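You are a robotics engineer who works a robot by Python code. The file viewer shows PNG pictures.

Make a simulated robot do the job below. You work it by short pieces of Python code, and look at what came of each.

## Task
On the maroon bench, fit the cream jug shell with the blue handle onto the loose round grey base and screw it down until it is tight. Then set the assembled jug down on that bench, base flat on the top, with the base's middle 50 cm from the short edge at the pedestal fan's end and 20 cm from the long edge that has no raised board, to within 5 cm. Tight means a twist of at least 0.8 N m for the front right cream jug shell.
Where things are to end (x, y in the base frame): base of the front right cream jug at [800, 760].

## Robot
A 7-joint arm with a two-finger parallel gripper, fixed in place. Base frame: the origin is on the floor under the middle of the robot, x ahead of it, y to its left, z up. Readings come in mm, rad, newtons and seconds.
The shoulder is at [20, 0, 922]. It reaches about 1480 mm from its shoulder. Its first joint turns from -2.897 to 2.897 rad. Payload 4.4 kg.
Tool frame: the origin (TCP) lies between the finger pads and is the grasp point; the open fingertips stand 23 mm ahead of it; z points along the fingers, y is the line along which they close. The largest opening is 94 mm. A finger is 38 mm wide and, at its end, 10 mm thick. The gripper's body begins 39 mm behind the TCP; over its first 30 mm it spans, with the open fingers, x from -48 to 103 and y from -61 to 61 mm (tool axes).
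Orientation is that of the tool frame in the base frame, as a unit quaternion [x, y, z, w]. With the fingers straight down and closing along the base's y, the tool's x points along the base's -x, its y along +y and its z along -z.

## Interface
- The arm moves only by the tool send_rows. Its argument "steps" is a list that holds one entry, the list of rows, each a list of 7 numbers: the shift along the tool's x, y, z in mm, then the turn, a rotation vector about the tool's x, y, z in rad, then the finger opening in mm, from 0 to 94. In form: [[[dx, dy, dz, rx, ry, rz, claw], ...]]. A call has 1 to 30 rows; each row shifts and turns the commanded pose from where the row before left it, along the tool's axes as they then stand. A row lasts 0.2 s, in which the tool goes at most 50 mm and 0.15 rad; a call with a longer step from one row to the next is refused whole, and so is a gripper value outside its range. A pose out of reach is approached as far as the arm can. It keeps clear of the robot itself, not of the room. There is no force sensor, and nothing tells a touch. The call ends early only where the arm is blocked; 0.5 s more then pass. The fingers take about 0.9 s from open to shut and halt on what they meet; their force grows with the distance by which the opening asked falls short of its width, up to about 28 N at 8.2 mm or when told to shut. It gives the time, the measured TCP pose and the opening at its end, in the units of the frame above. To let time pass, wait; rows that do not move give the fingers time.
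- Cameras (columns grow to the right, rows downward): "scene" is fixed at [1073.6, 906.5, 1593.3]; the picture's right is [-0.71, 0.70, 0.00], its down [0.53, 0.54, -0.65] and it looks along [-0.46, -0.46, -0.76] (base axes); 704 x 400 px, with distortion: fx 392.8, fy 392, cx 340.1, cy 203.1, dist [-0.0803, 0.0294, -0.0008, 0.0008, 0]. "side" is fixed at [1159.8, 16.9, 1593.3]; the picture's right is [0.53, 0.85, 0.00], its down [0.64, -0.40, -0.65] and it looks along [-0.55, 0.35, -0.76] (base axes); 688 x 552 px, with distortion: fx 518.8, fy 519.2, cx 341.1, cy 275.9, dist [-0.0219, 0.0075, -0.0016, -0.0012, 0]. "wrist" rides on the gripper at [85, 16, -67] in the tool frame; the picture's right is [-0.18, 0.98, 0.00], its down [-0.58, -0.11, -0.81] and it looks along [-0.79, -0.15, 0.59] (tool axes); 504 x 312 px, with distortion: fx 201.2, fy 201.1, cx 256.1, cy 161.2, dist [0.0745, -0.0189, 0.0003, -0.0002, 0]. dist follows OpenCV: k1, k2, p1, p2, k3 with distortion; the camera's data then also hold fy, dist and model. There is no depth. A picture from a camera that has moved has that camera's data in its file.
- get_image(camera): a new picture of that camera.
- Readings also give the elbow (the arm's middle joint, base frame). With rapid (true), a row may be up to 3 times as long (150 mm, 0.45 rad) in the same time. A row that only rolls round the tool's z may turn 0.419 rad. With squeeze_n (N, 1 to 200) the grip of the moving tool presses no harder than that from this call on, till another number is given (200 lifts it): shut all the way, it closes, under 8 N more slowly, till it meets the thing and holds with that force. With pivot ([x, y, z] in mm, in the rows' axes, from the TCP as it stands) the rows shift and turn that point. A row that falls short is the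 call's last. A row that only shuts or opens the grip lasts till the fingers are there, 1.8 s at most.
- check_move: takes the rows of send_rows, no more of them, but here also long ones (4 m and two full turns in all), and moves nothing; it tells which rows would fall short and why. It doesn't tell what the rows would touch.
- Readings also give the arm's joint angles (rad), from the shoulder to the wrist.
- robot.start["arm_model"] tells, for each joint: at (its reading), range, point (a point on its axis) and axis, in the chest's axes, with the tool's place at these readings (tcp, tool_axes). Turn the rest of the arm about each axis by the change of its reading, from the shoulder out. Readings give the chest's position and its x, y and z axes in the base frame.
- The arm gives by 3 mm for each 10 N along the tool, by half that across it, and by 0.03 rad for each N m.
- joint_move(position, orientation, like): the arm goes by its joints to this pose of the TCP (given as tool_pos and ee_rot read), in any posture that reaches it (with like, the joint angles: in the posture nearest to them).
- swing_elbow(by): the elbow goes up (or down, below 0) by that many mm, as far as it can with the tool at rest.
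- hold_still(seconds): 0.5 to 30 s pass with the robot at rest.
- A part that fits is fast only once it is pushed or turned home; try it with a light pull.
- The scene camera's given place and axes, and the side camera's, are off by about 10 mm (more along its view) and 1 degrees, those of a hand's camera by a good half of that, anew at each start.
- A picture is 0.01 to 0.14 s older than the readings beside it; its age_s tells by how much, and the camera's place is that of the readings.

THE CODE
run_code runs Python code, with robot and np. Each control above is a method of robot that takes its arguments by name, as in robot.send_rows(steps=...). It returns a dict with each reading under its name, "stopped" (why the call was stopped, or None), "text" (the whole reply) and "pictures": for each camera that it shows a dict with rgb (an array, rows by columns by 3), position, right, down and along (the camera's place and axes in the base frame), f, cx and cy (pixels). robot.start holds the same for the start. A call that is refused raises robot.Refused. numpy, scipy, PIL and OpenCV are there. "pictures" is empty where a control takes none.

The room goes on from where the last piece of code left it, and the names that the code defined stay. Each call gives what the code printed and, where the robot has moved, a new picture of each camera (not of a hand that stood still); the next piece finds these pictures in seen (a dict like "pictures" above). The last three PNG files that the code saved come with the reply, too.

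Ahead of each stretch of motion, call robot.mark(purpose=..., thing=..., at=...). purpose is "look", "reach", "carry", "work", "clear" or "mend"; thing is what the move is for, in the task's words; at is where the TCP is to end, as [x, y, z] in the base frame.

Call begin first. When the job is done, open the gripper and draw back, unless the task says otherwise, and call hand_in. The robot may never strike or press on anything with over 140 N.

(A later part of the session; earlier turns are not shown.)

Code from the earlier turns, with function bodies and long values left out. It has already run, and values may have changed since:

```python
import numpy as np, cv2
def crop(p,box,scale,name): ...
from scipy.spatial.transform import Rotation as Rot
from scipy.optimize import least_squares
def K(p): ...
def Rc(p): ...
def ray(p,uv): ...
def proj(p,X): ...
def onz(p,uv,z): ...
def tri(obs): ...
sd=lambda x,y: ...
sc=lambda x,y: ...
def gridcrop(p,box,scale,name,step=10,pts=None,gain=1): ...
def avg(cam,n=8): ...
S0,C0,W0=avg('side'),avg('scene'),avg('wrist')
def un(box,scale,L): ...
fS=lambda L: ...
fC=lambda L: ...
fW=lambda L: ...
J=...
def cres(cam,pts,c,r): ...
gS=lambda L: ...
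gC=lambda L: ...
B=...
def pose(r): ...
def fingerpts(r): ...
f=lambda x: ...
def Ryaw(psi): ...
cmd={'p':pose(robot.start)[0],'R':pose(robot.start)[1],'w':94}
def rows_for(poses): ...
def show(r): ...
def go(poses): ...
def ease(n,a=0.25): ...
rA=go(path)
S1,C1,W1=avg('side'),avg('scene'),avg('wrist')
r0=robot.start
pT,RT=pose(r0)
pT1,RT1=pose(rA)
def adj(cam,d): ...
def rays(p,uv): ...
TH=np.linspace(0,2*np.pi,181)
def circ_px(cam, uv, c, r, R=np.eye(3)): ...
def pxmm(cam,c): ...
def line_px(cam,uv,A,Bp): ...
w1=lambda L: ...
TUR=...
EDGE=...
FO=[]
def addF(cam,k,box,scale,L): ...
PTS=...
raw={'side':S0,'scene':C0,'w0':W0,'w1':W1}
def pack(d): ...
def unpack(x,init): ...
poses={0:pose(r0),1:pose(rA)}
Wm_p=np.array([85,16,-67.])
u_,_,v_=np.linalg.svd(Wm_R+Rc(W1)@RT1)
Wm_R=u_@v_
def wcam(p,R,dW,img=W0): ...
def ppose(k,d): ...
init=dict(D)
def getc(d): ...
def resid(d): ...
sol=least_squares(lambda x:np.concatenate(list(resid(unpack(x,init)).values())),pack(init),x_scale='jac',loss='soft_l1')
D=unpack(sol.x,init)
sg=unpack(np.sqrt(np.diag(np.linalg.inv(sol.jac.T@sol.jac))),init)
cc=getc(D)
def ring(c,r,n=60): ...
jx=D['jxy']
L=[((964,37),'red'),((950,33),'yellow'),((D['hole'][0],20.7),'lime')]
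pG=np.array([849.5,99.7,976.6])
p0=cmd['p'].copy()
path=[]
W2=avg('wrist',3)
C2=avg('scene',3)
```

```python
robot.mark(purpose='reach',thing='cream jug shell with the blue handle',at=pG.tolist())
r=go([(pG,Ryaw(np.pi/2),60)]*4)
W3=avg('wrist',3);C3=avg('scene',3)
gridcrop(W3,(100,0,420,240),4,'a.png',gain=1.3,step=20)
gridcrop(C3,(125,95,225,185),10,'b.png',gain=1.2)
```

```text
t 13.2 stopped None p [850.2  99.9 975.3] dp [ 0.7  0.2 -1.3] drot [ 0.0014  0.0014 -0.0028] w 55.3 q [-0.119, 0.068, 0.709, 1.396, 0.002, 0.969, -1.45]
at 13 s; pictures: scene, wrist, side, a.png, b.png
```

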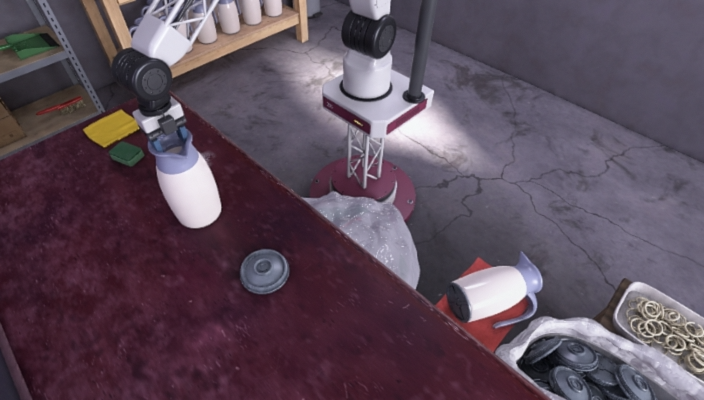

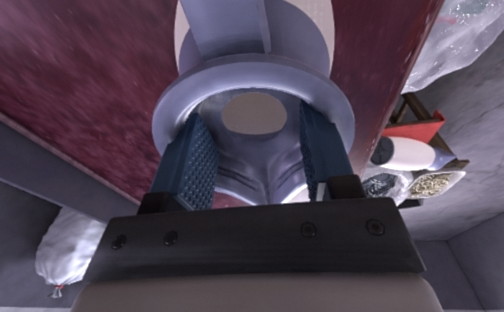

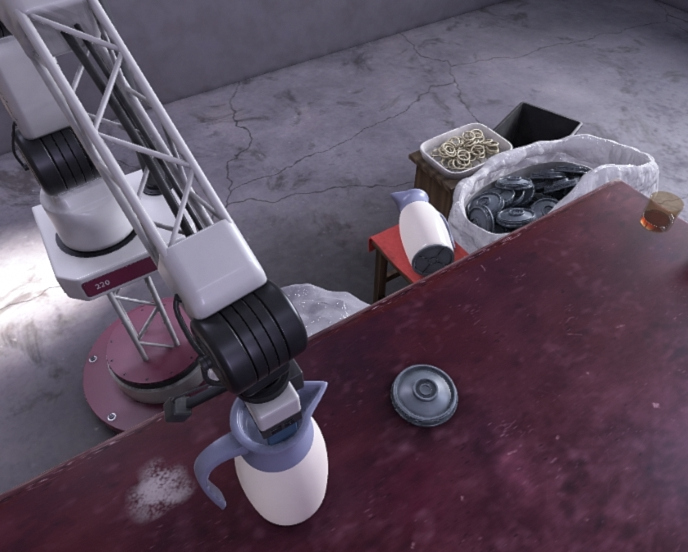

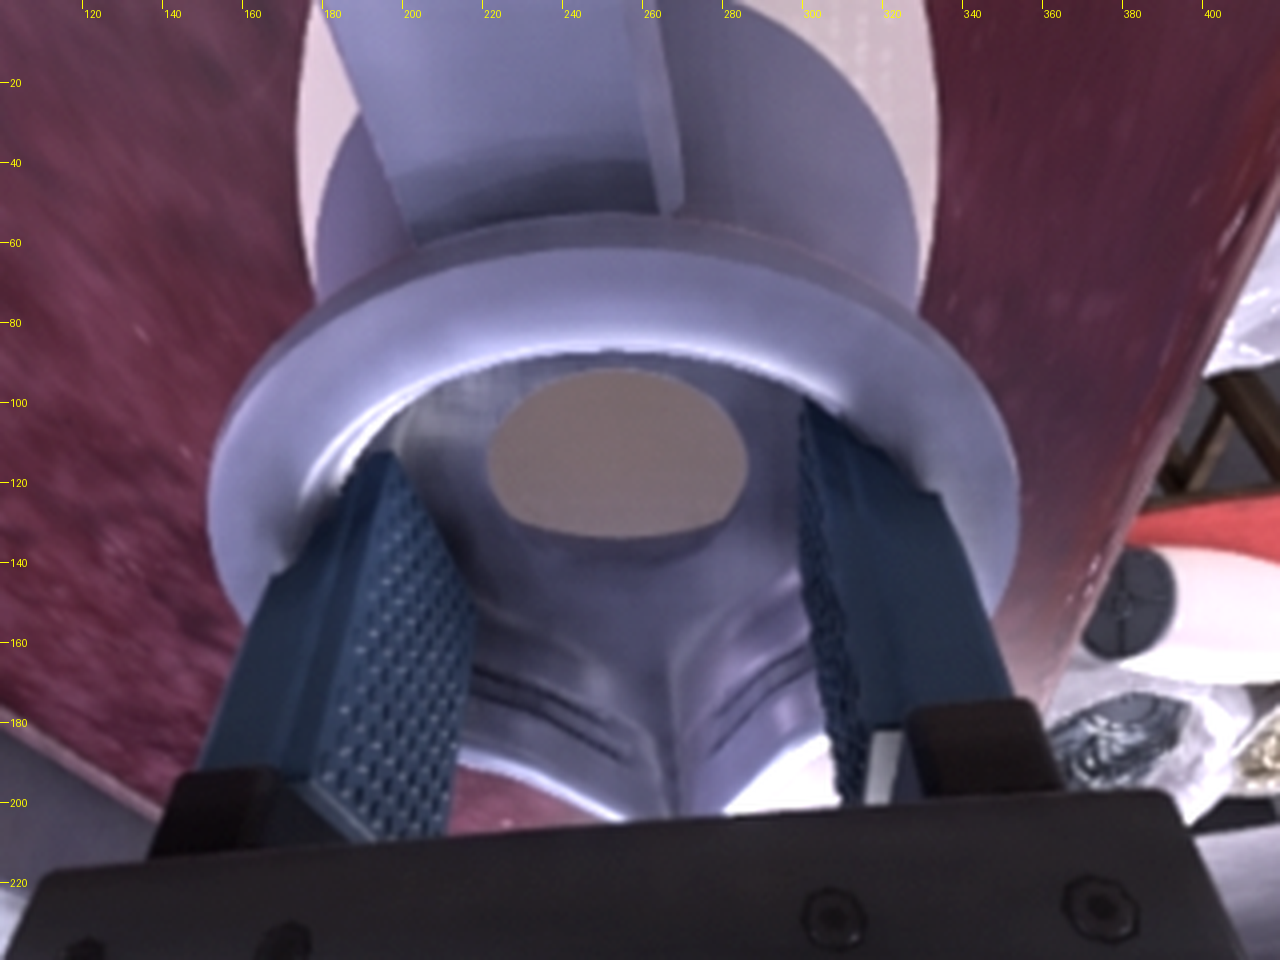

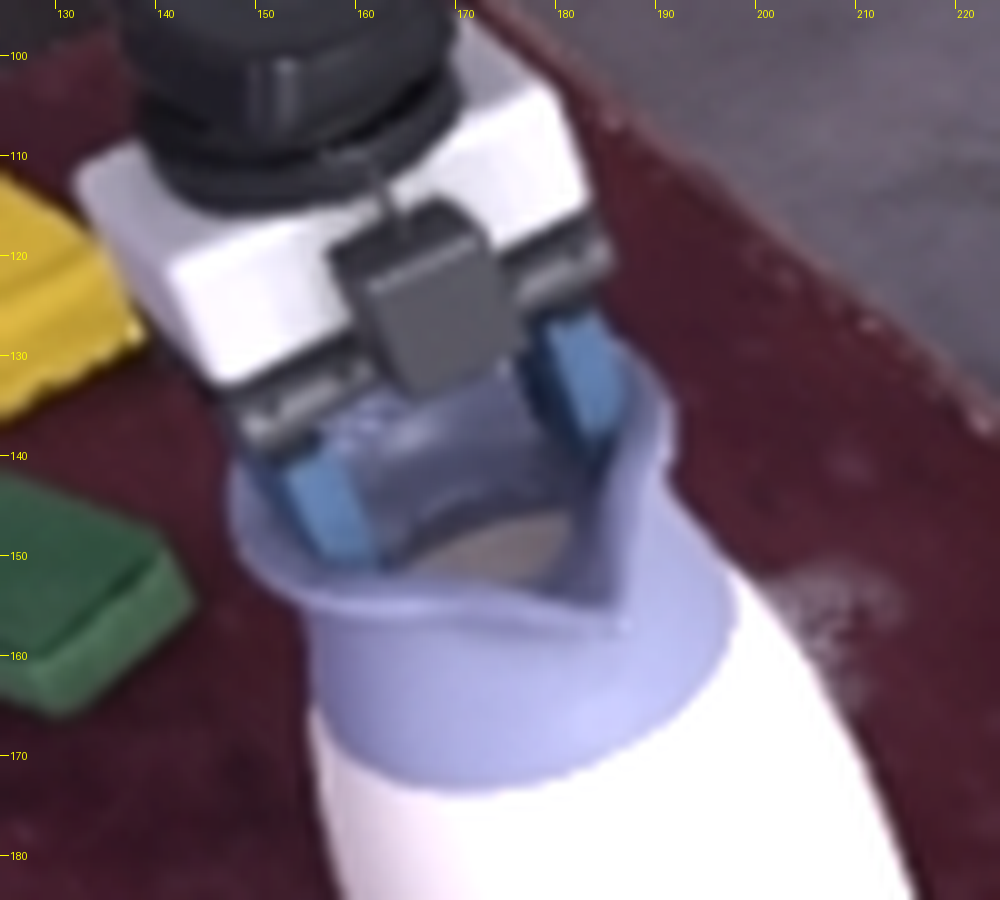

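```python
pL=pG+[0,0,14]
robot.mark(purpose='carry',thing='cream jug shell with the blue handle',at=pL.tolist())
Rg=Ryaw(np.pi/2)
r=go([(pG,Rg,72)]*2+[(pG+(pL-pG)*u,Rg,72) for u in ease(4,.5)])
W4=avg('wrist',3);C4=avg('scene',3);S4=avg('side',3);r4=r
gridcrop(W4,(100,0,420,240),4,'a.png',gain=1.3,step=20)
gridcrop(C4,(125,95,245,235),7,'b.png',gain=1.2)
```

```text
t 19.6 stopped None p [849.5 100.  990.1] dp [ 0.   0.3 -0.5] drot [ 0.0014  0.0014 -0.0028] w 57.3 q [-0.119, 0.059, 0.7, 1.396, 0.003, 0.988, -1.449]
at 21 s; pictures: scene, wrist, side, a.png, b.png
```

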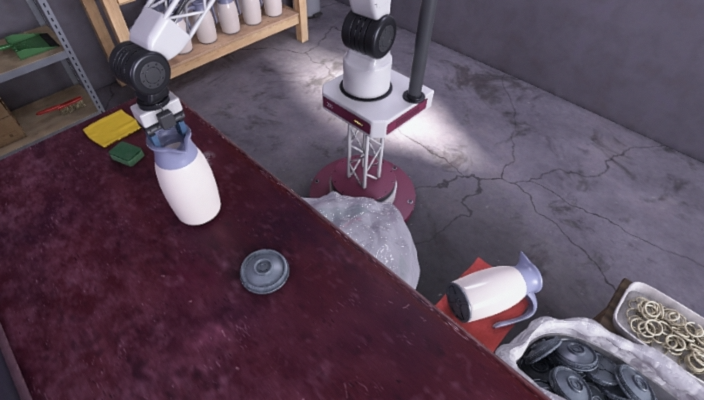

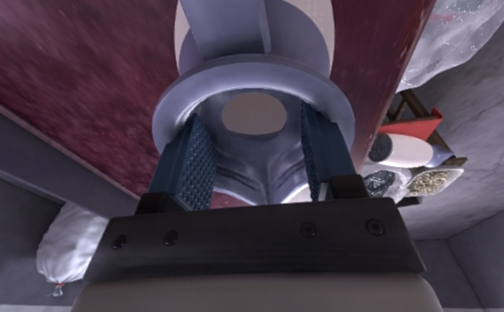

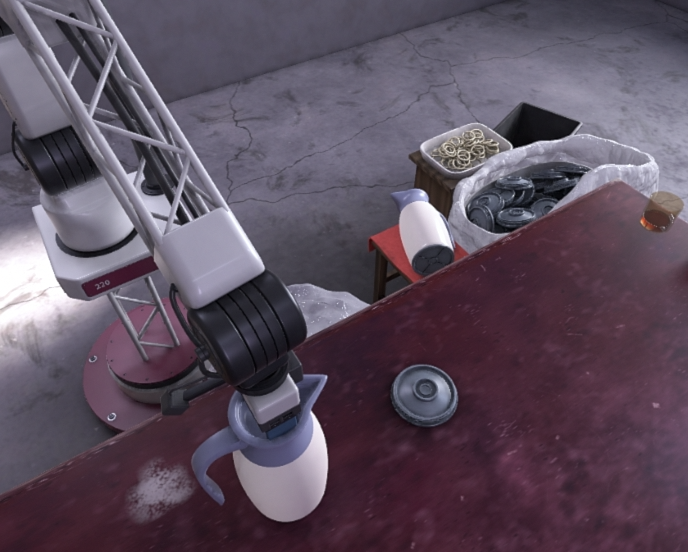

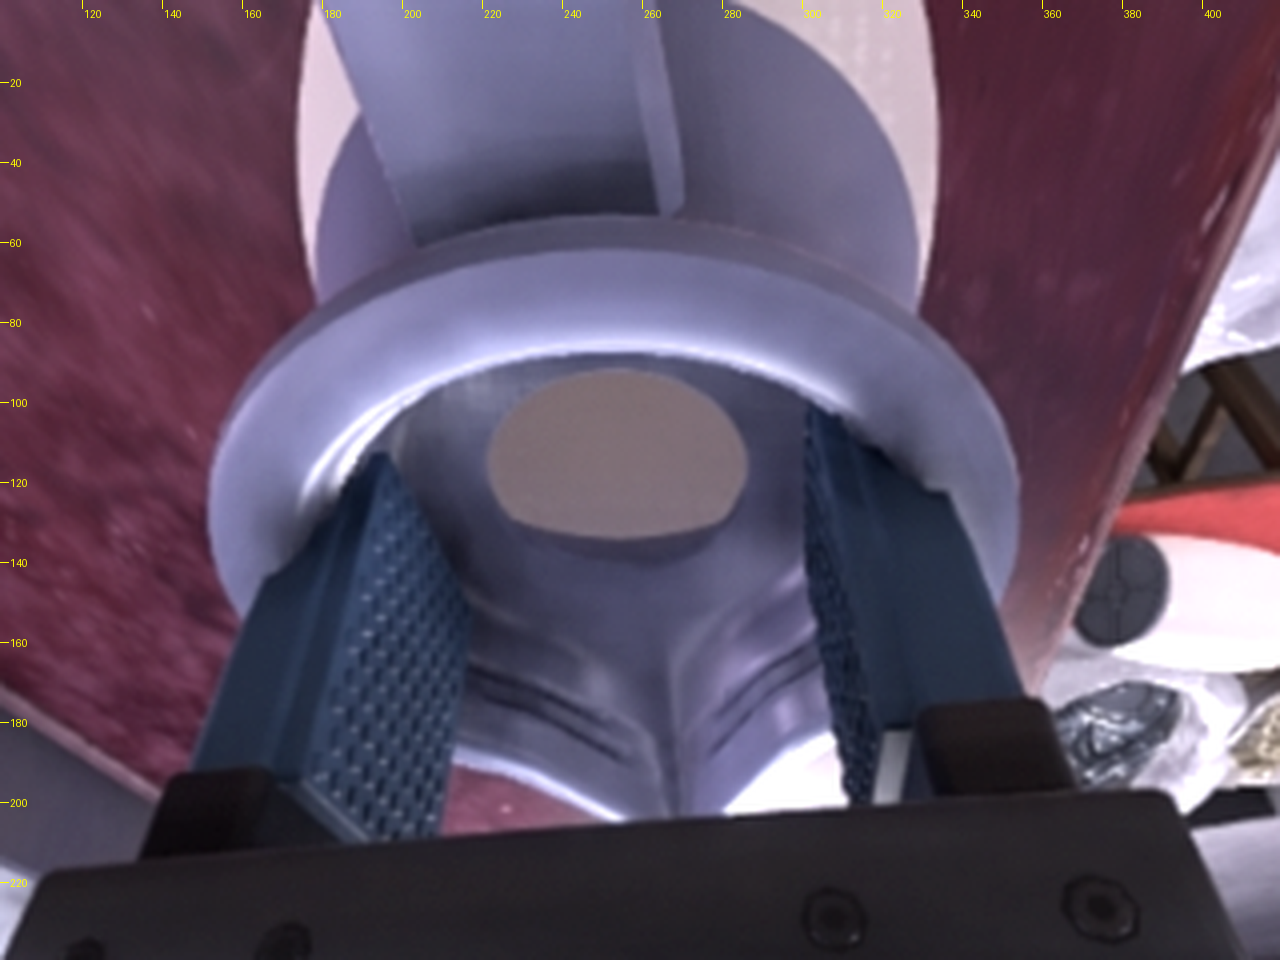

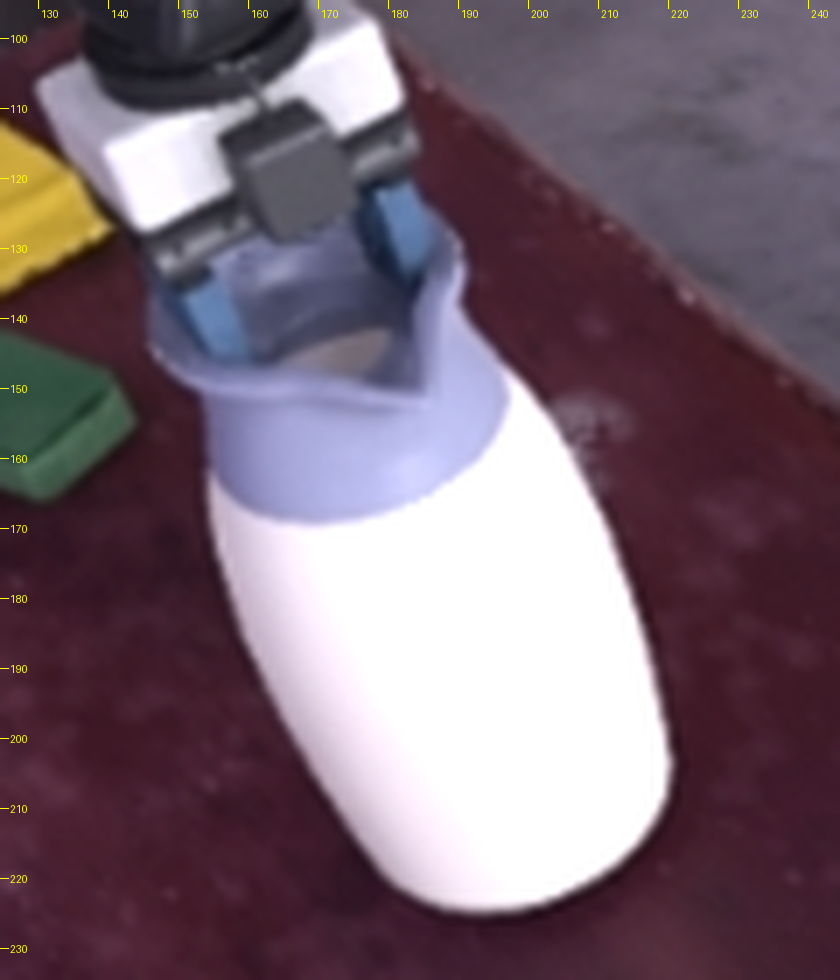

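```python
pH=np.array([839.0,399.3,1018.]);p0=cmd['p'].copy();psi=3.25
path=[]
for u in ease(17,.3):
    p=p0+(pH-p0)*u
    v=min(1,u/0.45); p[2]=p0[2]+(pH[2]-p0[2])*np.sin(v*np.pi/2)+10*np.sin(np.pi*u)
    path.append((p,Ryaw(np.pi/2+(psi-np.pi/2)*u),72))
print(robot.check_move(steps=[rows_for(path)])['text'])
robot.mark(purpose='carry',thing='cream jug shell with the blue handle',at=pH.tolist())
r5=go(path)
W5=avg('wrist',3);C5=avg('scene',4);S5=avg('side',4)
gridcrop(S5,(360,210,500,440),5,'a.png',gain=1.2)
gridcrop(C5,(195,150,305,305),7,'b.png',gain=1.1)
gridcrop(W5,(100,0,420,240),4,'c.png',gain=1.3,step=20)
```

```text
every row is in reach
t 26.9 stopped None p [ 839.9  399.9 1016.7] dp [ 0.9  0.6 -1.3] drot [ 0.0017  0.0061 -0.0024] w 57.1 q [-0.454, 0.192, 0.618, 1.264, 0.003, 1.073, -2.796]
at 29 s; pictures: scene, wrist, side, a.png, b.png, c.png
```

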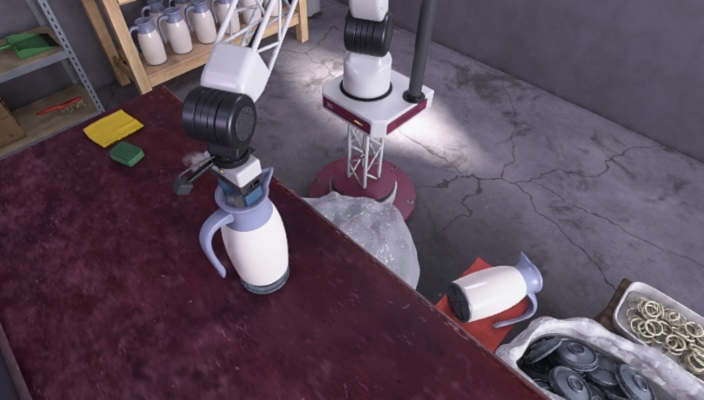

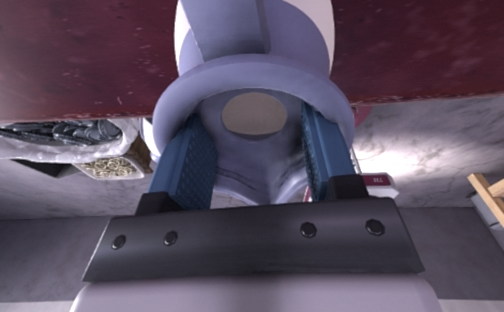

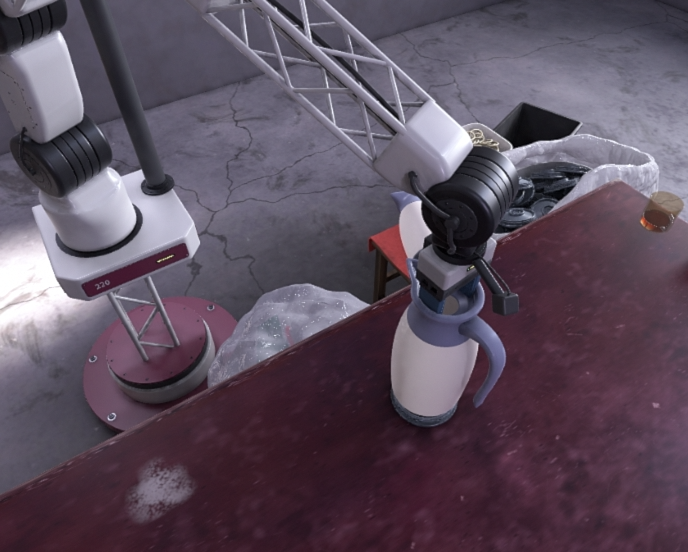

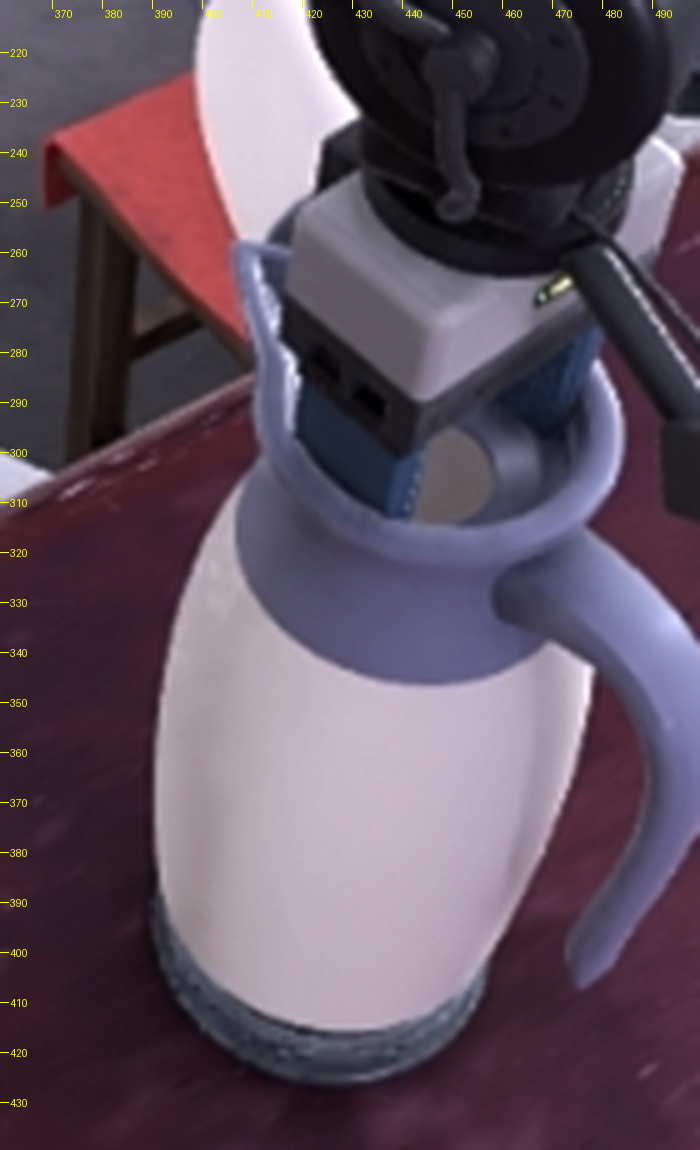

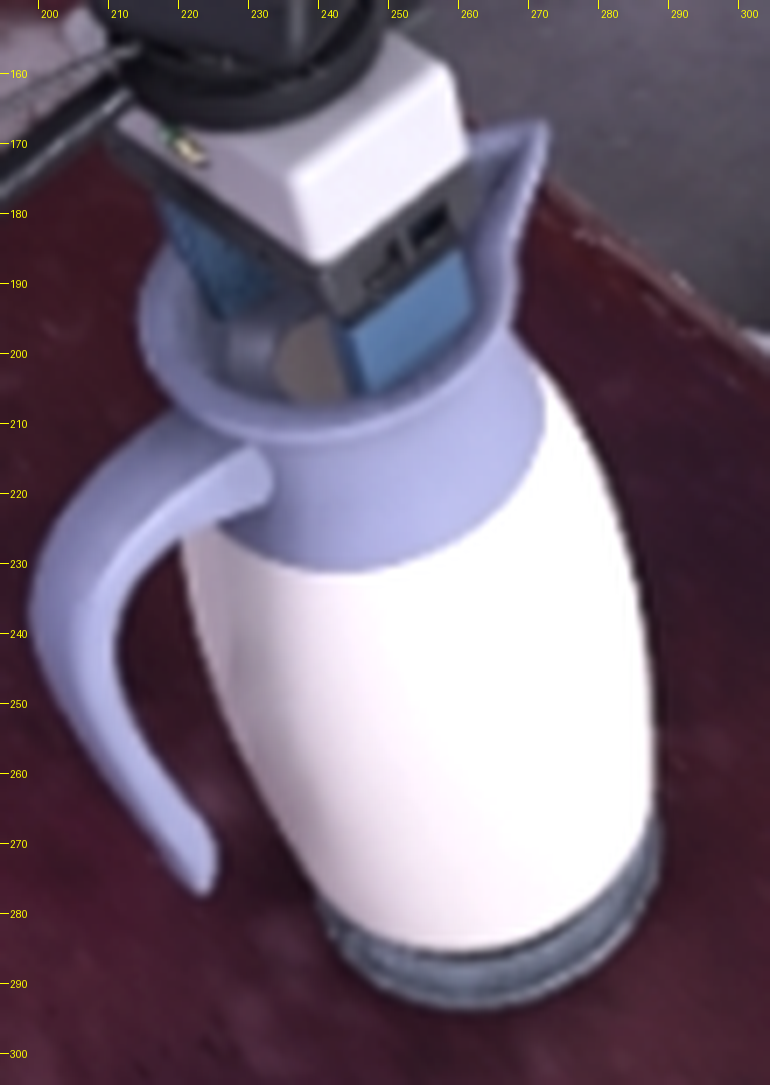

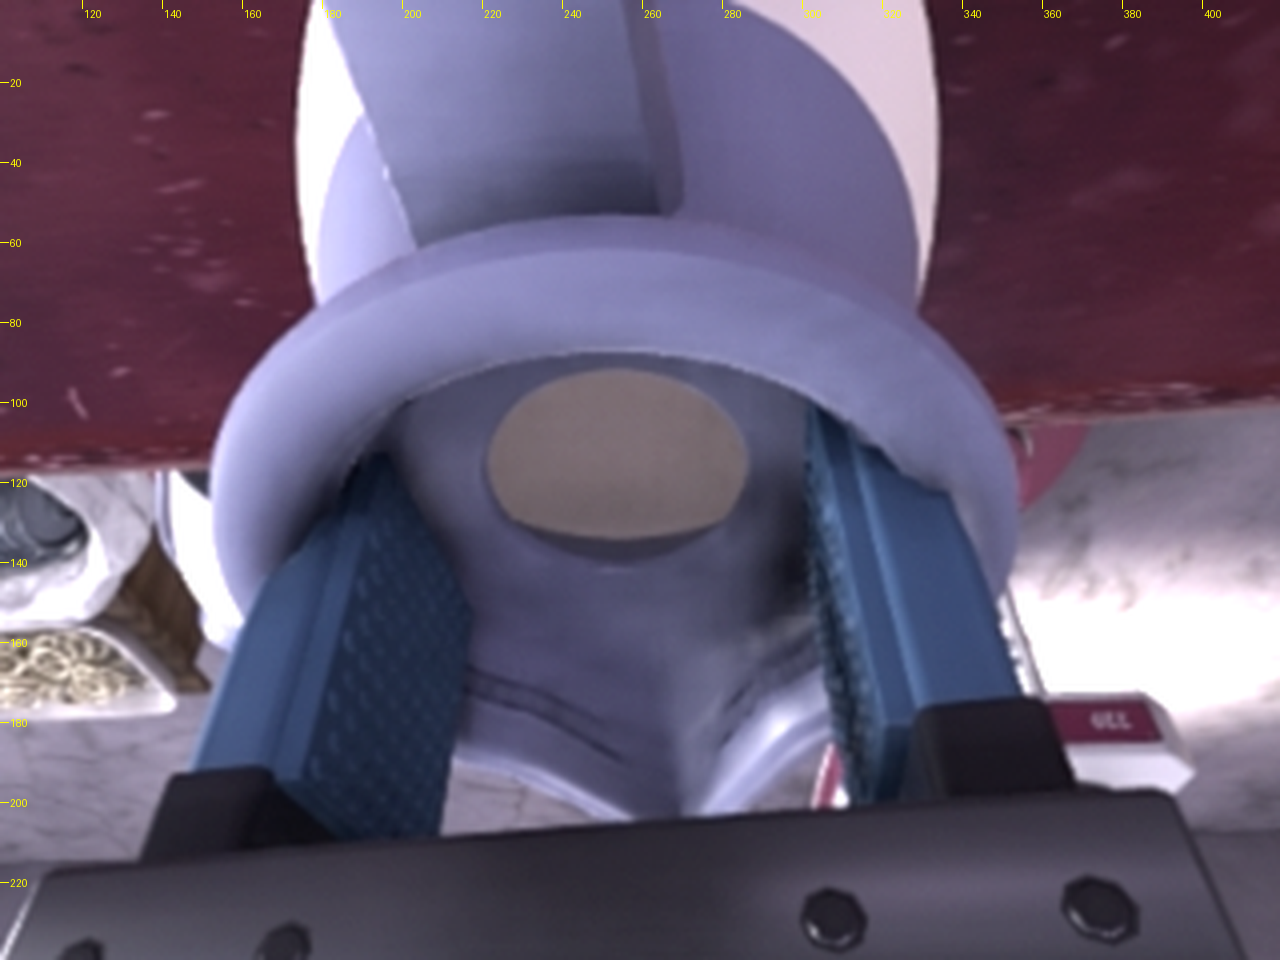

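```python
from scipy.ndimage import map_coordinates,gaussian_filter1d
cS,cC=adj(S0,D['dS']),adj(C0,D['dC'])
def edges(img,cam,c,r,half=65,n=21,rng=2.5,mode='lum',sign=-1):
    az=np.arctan2(*(cam['position']-c)[[1,0]]);t=az+np.radians(np.linspace(-half,half,n))
    X=np.array(c)+np.c_[r*np.cos(t),r*np.sin(t),0*t];X2=np.array(c)+np.c_[r*np.cos(t+.01),r*np.sin(t+.01),0*t]
    q=proj(cam,X);tg=proj(cam,X2)-q;nr=np.c_[tg[:,1],-tg[:,0]];nr/=np.linalg.norm(nr,axis=1)[:,None]
    nr*=np.sign(((q-proj(cam,c))*nr).sum(1))[:,None]
    a=img['rgb'].astype(float);g=a[...,1] if mode=='lum' else a[...,0] if mode=='r' else a[...,2]-a[...,0]
    s=np.arange(-rng,rng+.01,.1);out=[]
    for u,nn in zip(q,nr):
        pp=u+s[:,None]*nn;v=map_coordinates(g,[pp[:,1],pp[:,0]],order=3);dv=gaussian_filter1d(np.gradient(v),3)*sign
        out.append(u+s[dv.argmax()]*nn)
    return np.array(out)
def fitc(imgs,c0,r,free_r=False,**kw):
    c=np.array(c0,float)
    for it in range(2):
        E=[(cam,edges(img,cam,c,r,**kw)) for img,cam in imgs]
        f=lambda x:np.concatenate([circ_px(cam,e,x[:3],x[3] if free_r else r) for cam,e in E])
        s=least_squares(f,np.r_[c,r] if free_r else c,loss='soft_l1',f_scale=.2);c=s.x[:3]
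        if free_r:r=s.x[3]
    return s.x.round(2),np.median(np.abs(s.fun)).round(2),E
b0=fitc([(S0,cS),(C0,cC)],[*D['jxy'],698.8],63.7,True);print('foot start',b0[:2]);rb=b0[0][3]
print('border start',(bb:=fitc([(S0,cS),(C0,cC)],[*D['jxy'],909.2],54,True,mode='r',sign=1,half=50))[:2]);rbo=bb[0][3]
print('foot lifted',fitc([(S4,cS),(C4,cC)],[*D['jxy'],712],rb)[:2])
print('border lifted',fitc([(S4,cS),(C4,cC)],[*D['jxy'],923],rbo,mode='r',sign=1,half=50)[:2])
h=fitc([(S5,cS),(C5,cC)],[839,399.5,740],rb,mode='r');print('foot now',h[:2])
h2=fitc([(S5,cS),(C5,cC)],[839,399.5,950],rbo,mode='r',sign=1,half=45);print('border now',h2[:2])
fl=fitc([(S0,cS),(C0,cC)],[839,399.5,702],63.9,True,half=85,rng=1.5);print('flange',fl[:2])
gridcrop(S5,(380,365,470,435),12,'a.png',gain=1.3,pts=[(h[2][0][1],'red'),(fl[2][0][1],'yellow'),(proj(cS,ring([*D['bxy'],h[0][2]],rb)),'lime')])
gridcrop(C5,(230,245,300,300),15,'b.png',gain=1.1,pts=[(h[2][1][1],'red'),(fl[2][1][1],'yellow'),(proj(cC,ring([*D['bxy'],h[0][2]],rb)),'lime')])
```

```text
foot start (array([849.74,  99.9 , 701.07,  63.96]), np.float64(0.05))
border start (array([849.67,  99.74, 909.51,  53.94]), np.float64(0.08))
foot lifted (array([848.71, 101.05, 715.76]), np.float64(0.05))
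border lifted (array([848.98, 100.71, 924.56]), np.float64(0.09))
foot now (array([837.57, 399.7 , 743.39]), np.float64(0.07))
border now (array([838.42, 399.29, 951.62]), np.float64(0.09))
flange (array([838.83, 399.89, 702.98,  64.  ]), np.float64(0.15))
at 29 s; pictures: a.png, b.png
```

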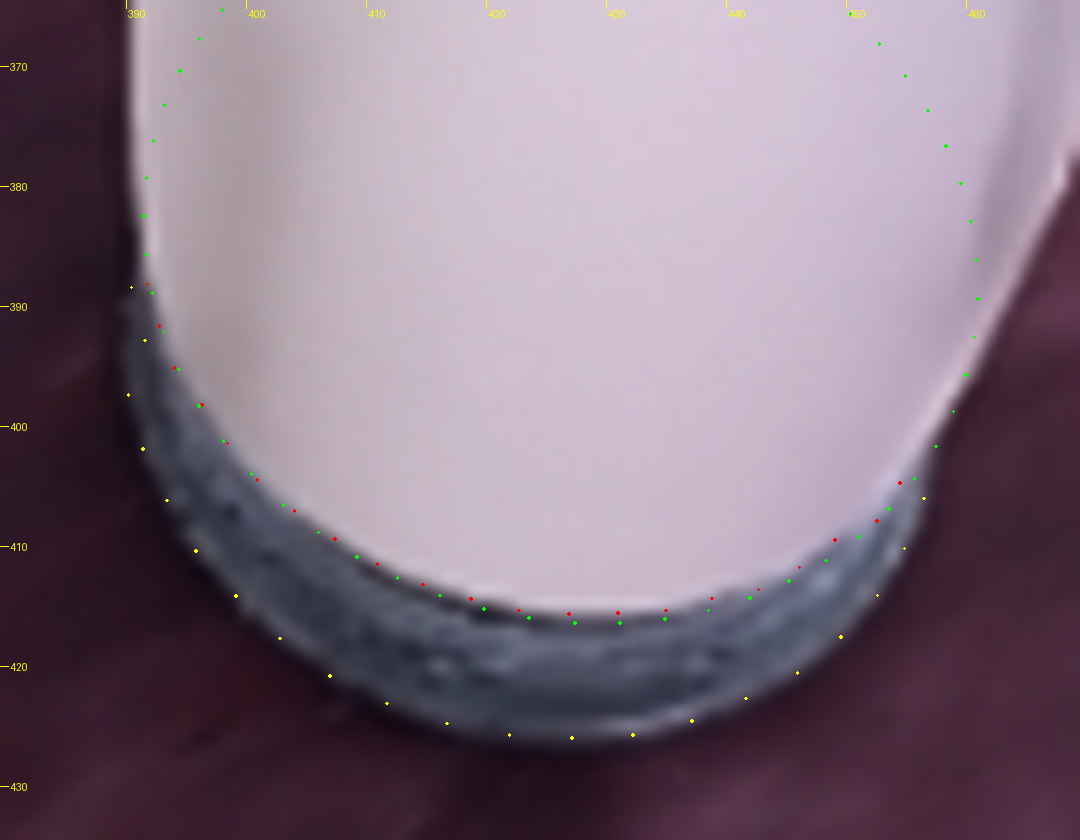

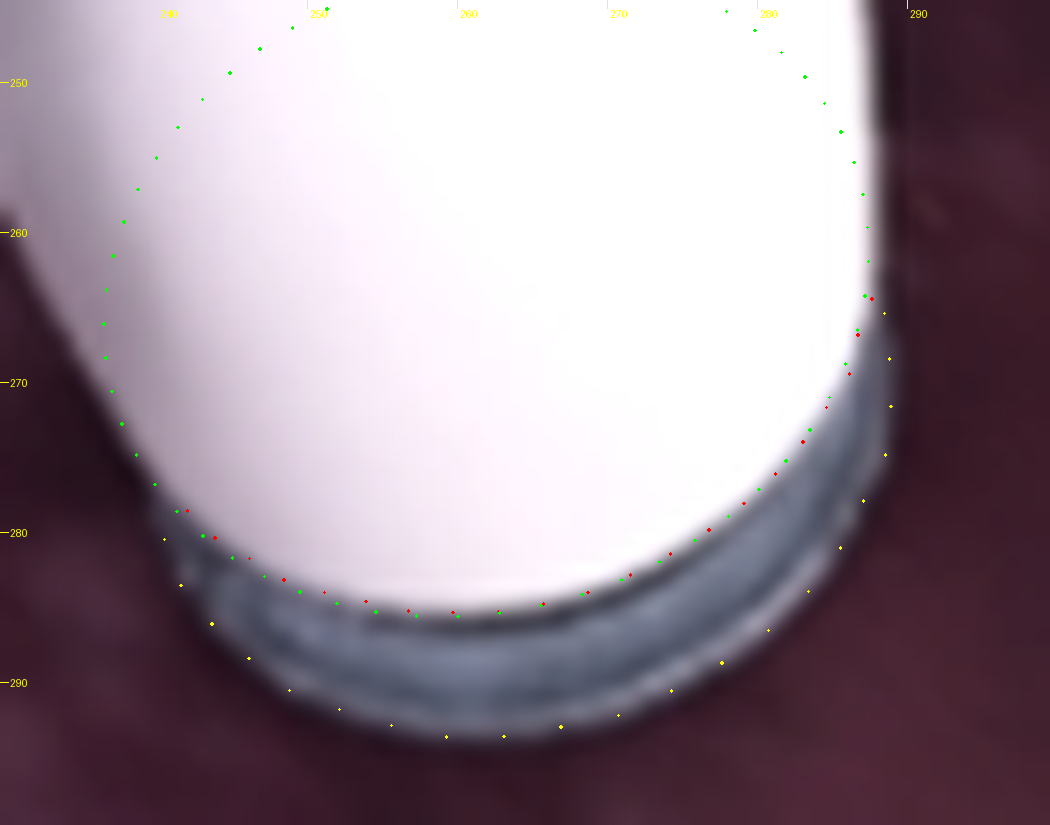

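```python
Tc=Rot.from_rotvec([-0.001,-0.004,0]).as_matrix()
def Rt(psi): return Tc@Ryaw(psi)
def meas(zguess,xy=(839,399.7),n=2,pic=True):
    global Sx,Cx
    Sx,Cx=avg('side',n),avg('scene',n)
    h=fitc([(Sx,cS),(Cx,cC)],[*xy,zguess],rb,mode='r',half=55,rng=3)
    h2=fitc([(Sx,cS),(Cx,cC)],[*xy,h[0][2]+208.4],rbo,mode='r',sign=1,half=45,rng=2)
    print('foot',h[:2],'border',h2[:2])
    if pic:
        u=proj(cS,h[0])[0].astype(int);gridcrop(Sx,(u[0]-45,u[1]-25,u[0]+45,u[1]+45),10,'a.png',gain=1.4)
        u=proj(cC,h[0])[0].astype(int);gridcrop(Cx,(u[0]-35,u[1]-20,u[0]+35,u[1]+35),13,'b.png',gain=1.2)
    return h[0],h2[0]
pD=np.array([839.2,399.6,988.]);p0=cmd['p'].copy()
us=ease(8,.4)
path=[]
for u in us:
    k=min(1,u/.4);p=p0+(pD-p0)*u;p[:2]=p0[:2]+(pD-p0)[:2]*k
    path.append((p,Rot.from_rotvec(np.array([-0.001,-0.004,0])*k).as_matrix()@Ryaw(psi),72))
robot.mark(purpose='carry',thing='cream jug shell onto the grey base',at=pD.tolist())
r6=go(path)
meas(716)
W6=avg('wrist',2);gridcrop(W6,(100,0,420,240),4,'c.png',gain=1.3,step=20)
```

```text
t 30.9 stopped None p [840.3 400.1 995. ] dp [1.1 0.5 7. ] drot [-0.0011  0.0059 -0.0024] w 57.1 q [-0.456, 0.201, 0.63, 1.271, -0.002, 1.044, -2.793]
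foot (array([838.41, 399.7 , 719.79]), np.float64(0.08)) border (array([838.65, 400.26, 927.99]), np.float64(0.02))
at 34 s; pictures: scene, wrist, side, a.png, b.png, c.png
```

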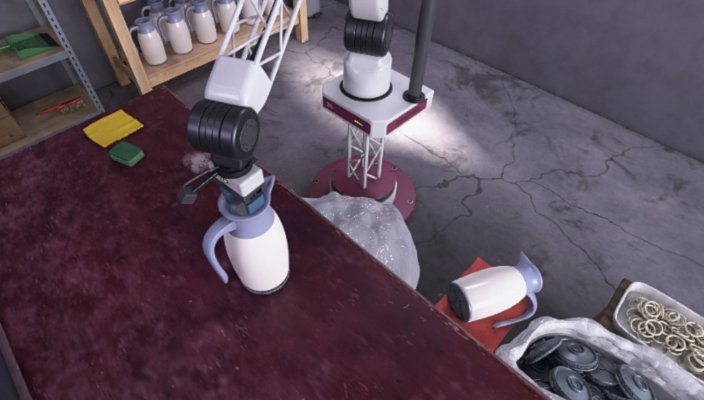

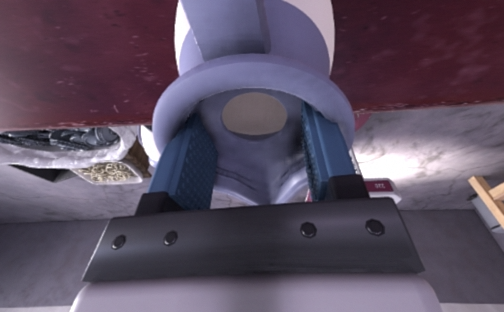

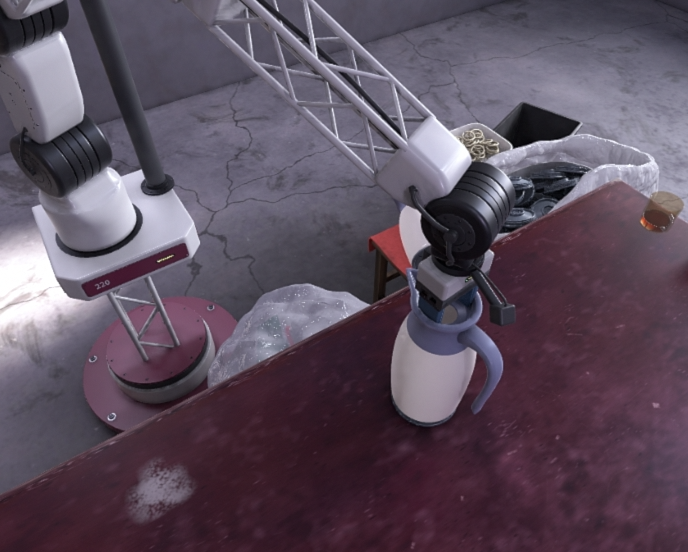

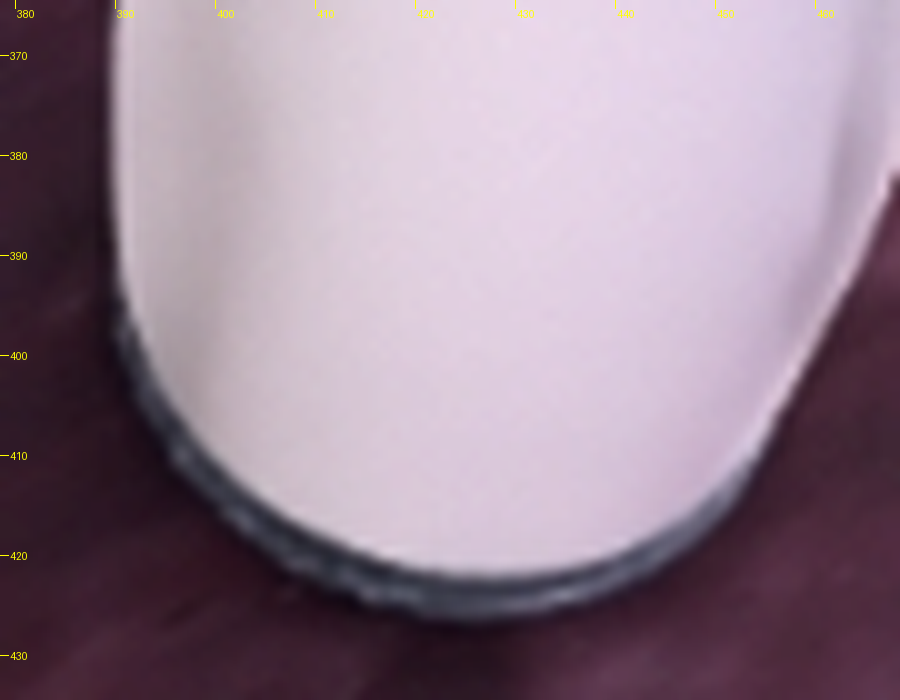

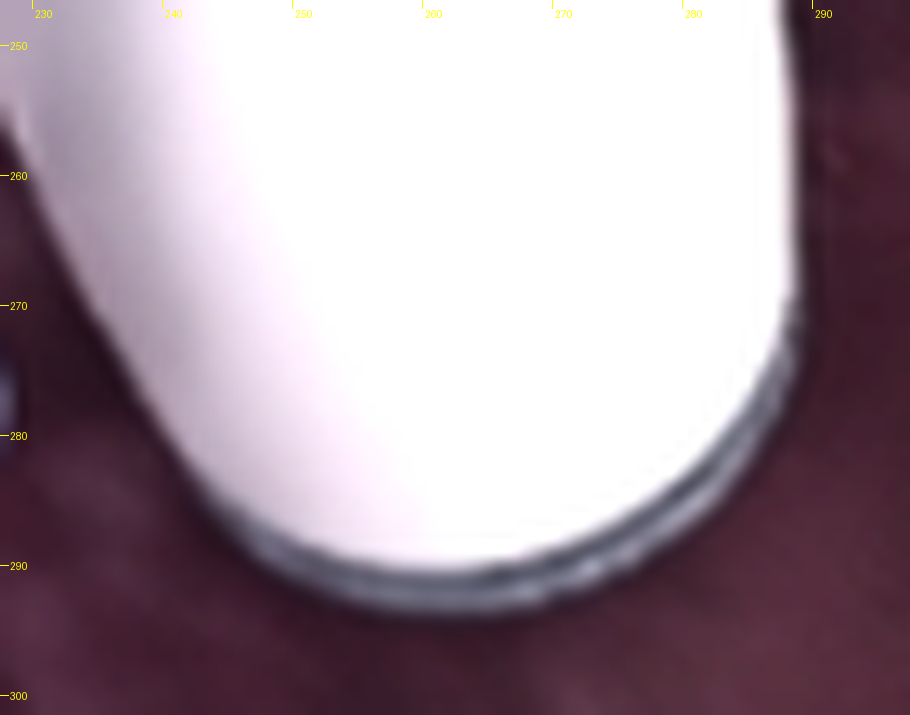

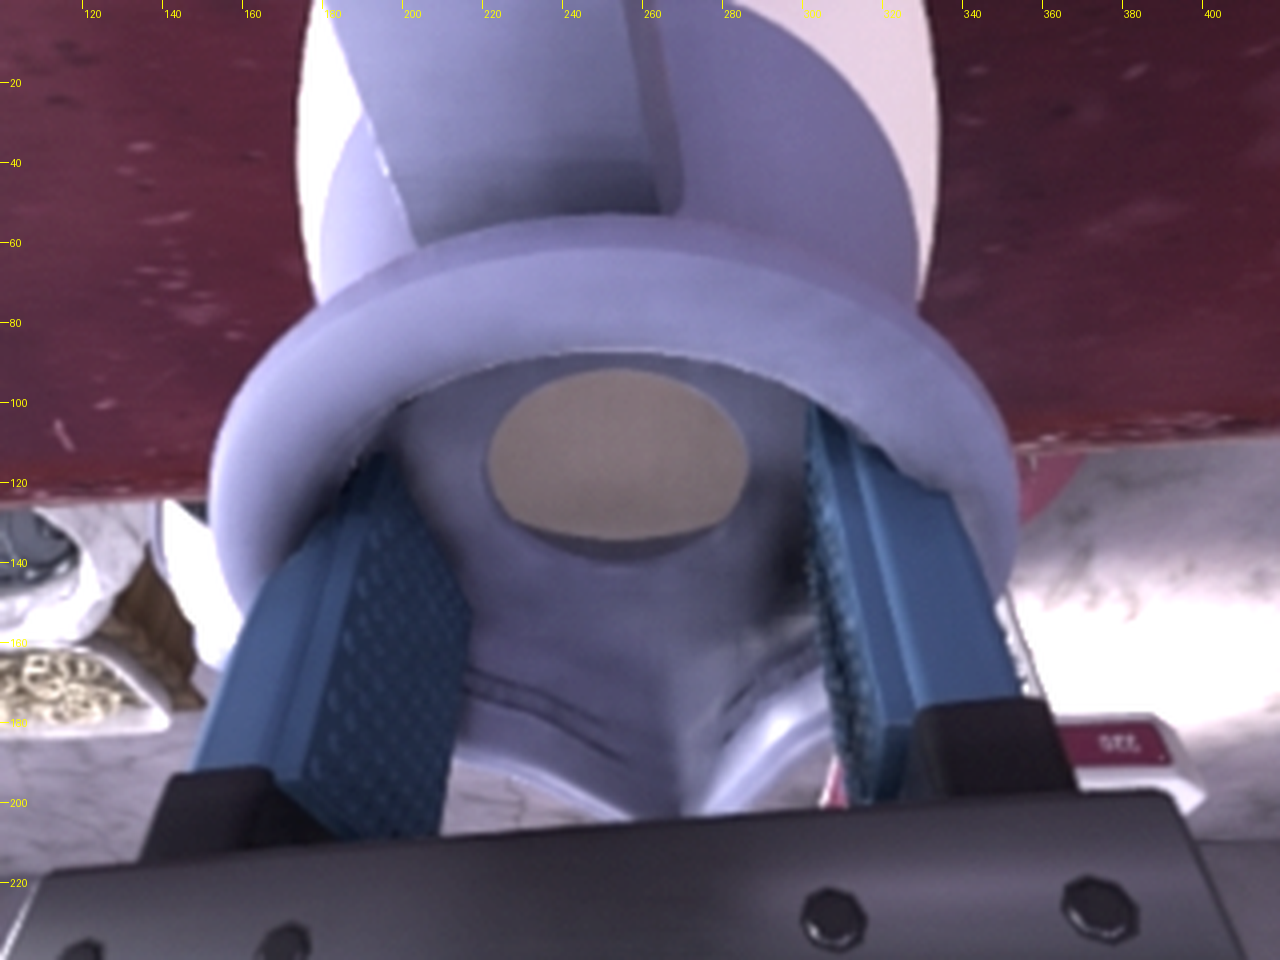

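```python
def turn(dpsi,z1,n,w=72,a=.3):
    global psi
    p0=cmd['p'].copy();path=[]
    for u in ease(n,a):
        path.append((np.array([p0[0],p0[1],p0[2]+(z1-p0[2])*u]),Rt(psi+dpsi*u),w))
    r=go(path);psi+=dpsi;return r
robot.mark(purpose='work',thing='screw the cream jug shell onto the grey base',at=[839.2,399.6,987])
r7=turn(-1.6,987,8)
meas(718)
W7=avg('wrist',2);gridcrop(W7,(100,0,420,240),4,'c.png',gain=1.3,step=20)
```

```text
t 36.0 stopped None p [840.2 401.7 993.3] dp [1.  2.1 6.3] drot [0.0038 0.0041 0.0014] w 57.1 q [-0.454, 0.195, 0.646, 1.257, 0.002, 1.042, -1.199]
foot (array([840.91, 402.66, 719.08]), np.float64(0.09)) border (array([841.21, 401.51, 927.53]), np.float64(0.06))
at 39 s; pictures: scene, wrist, side, a.png, b.png, c.png
```

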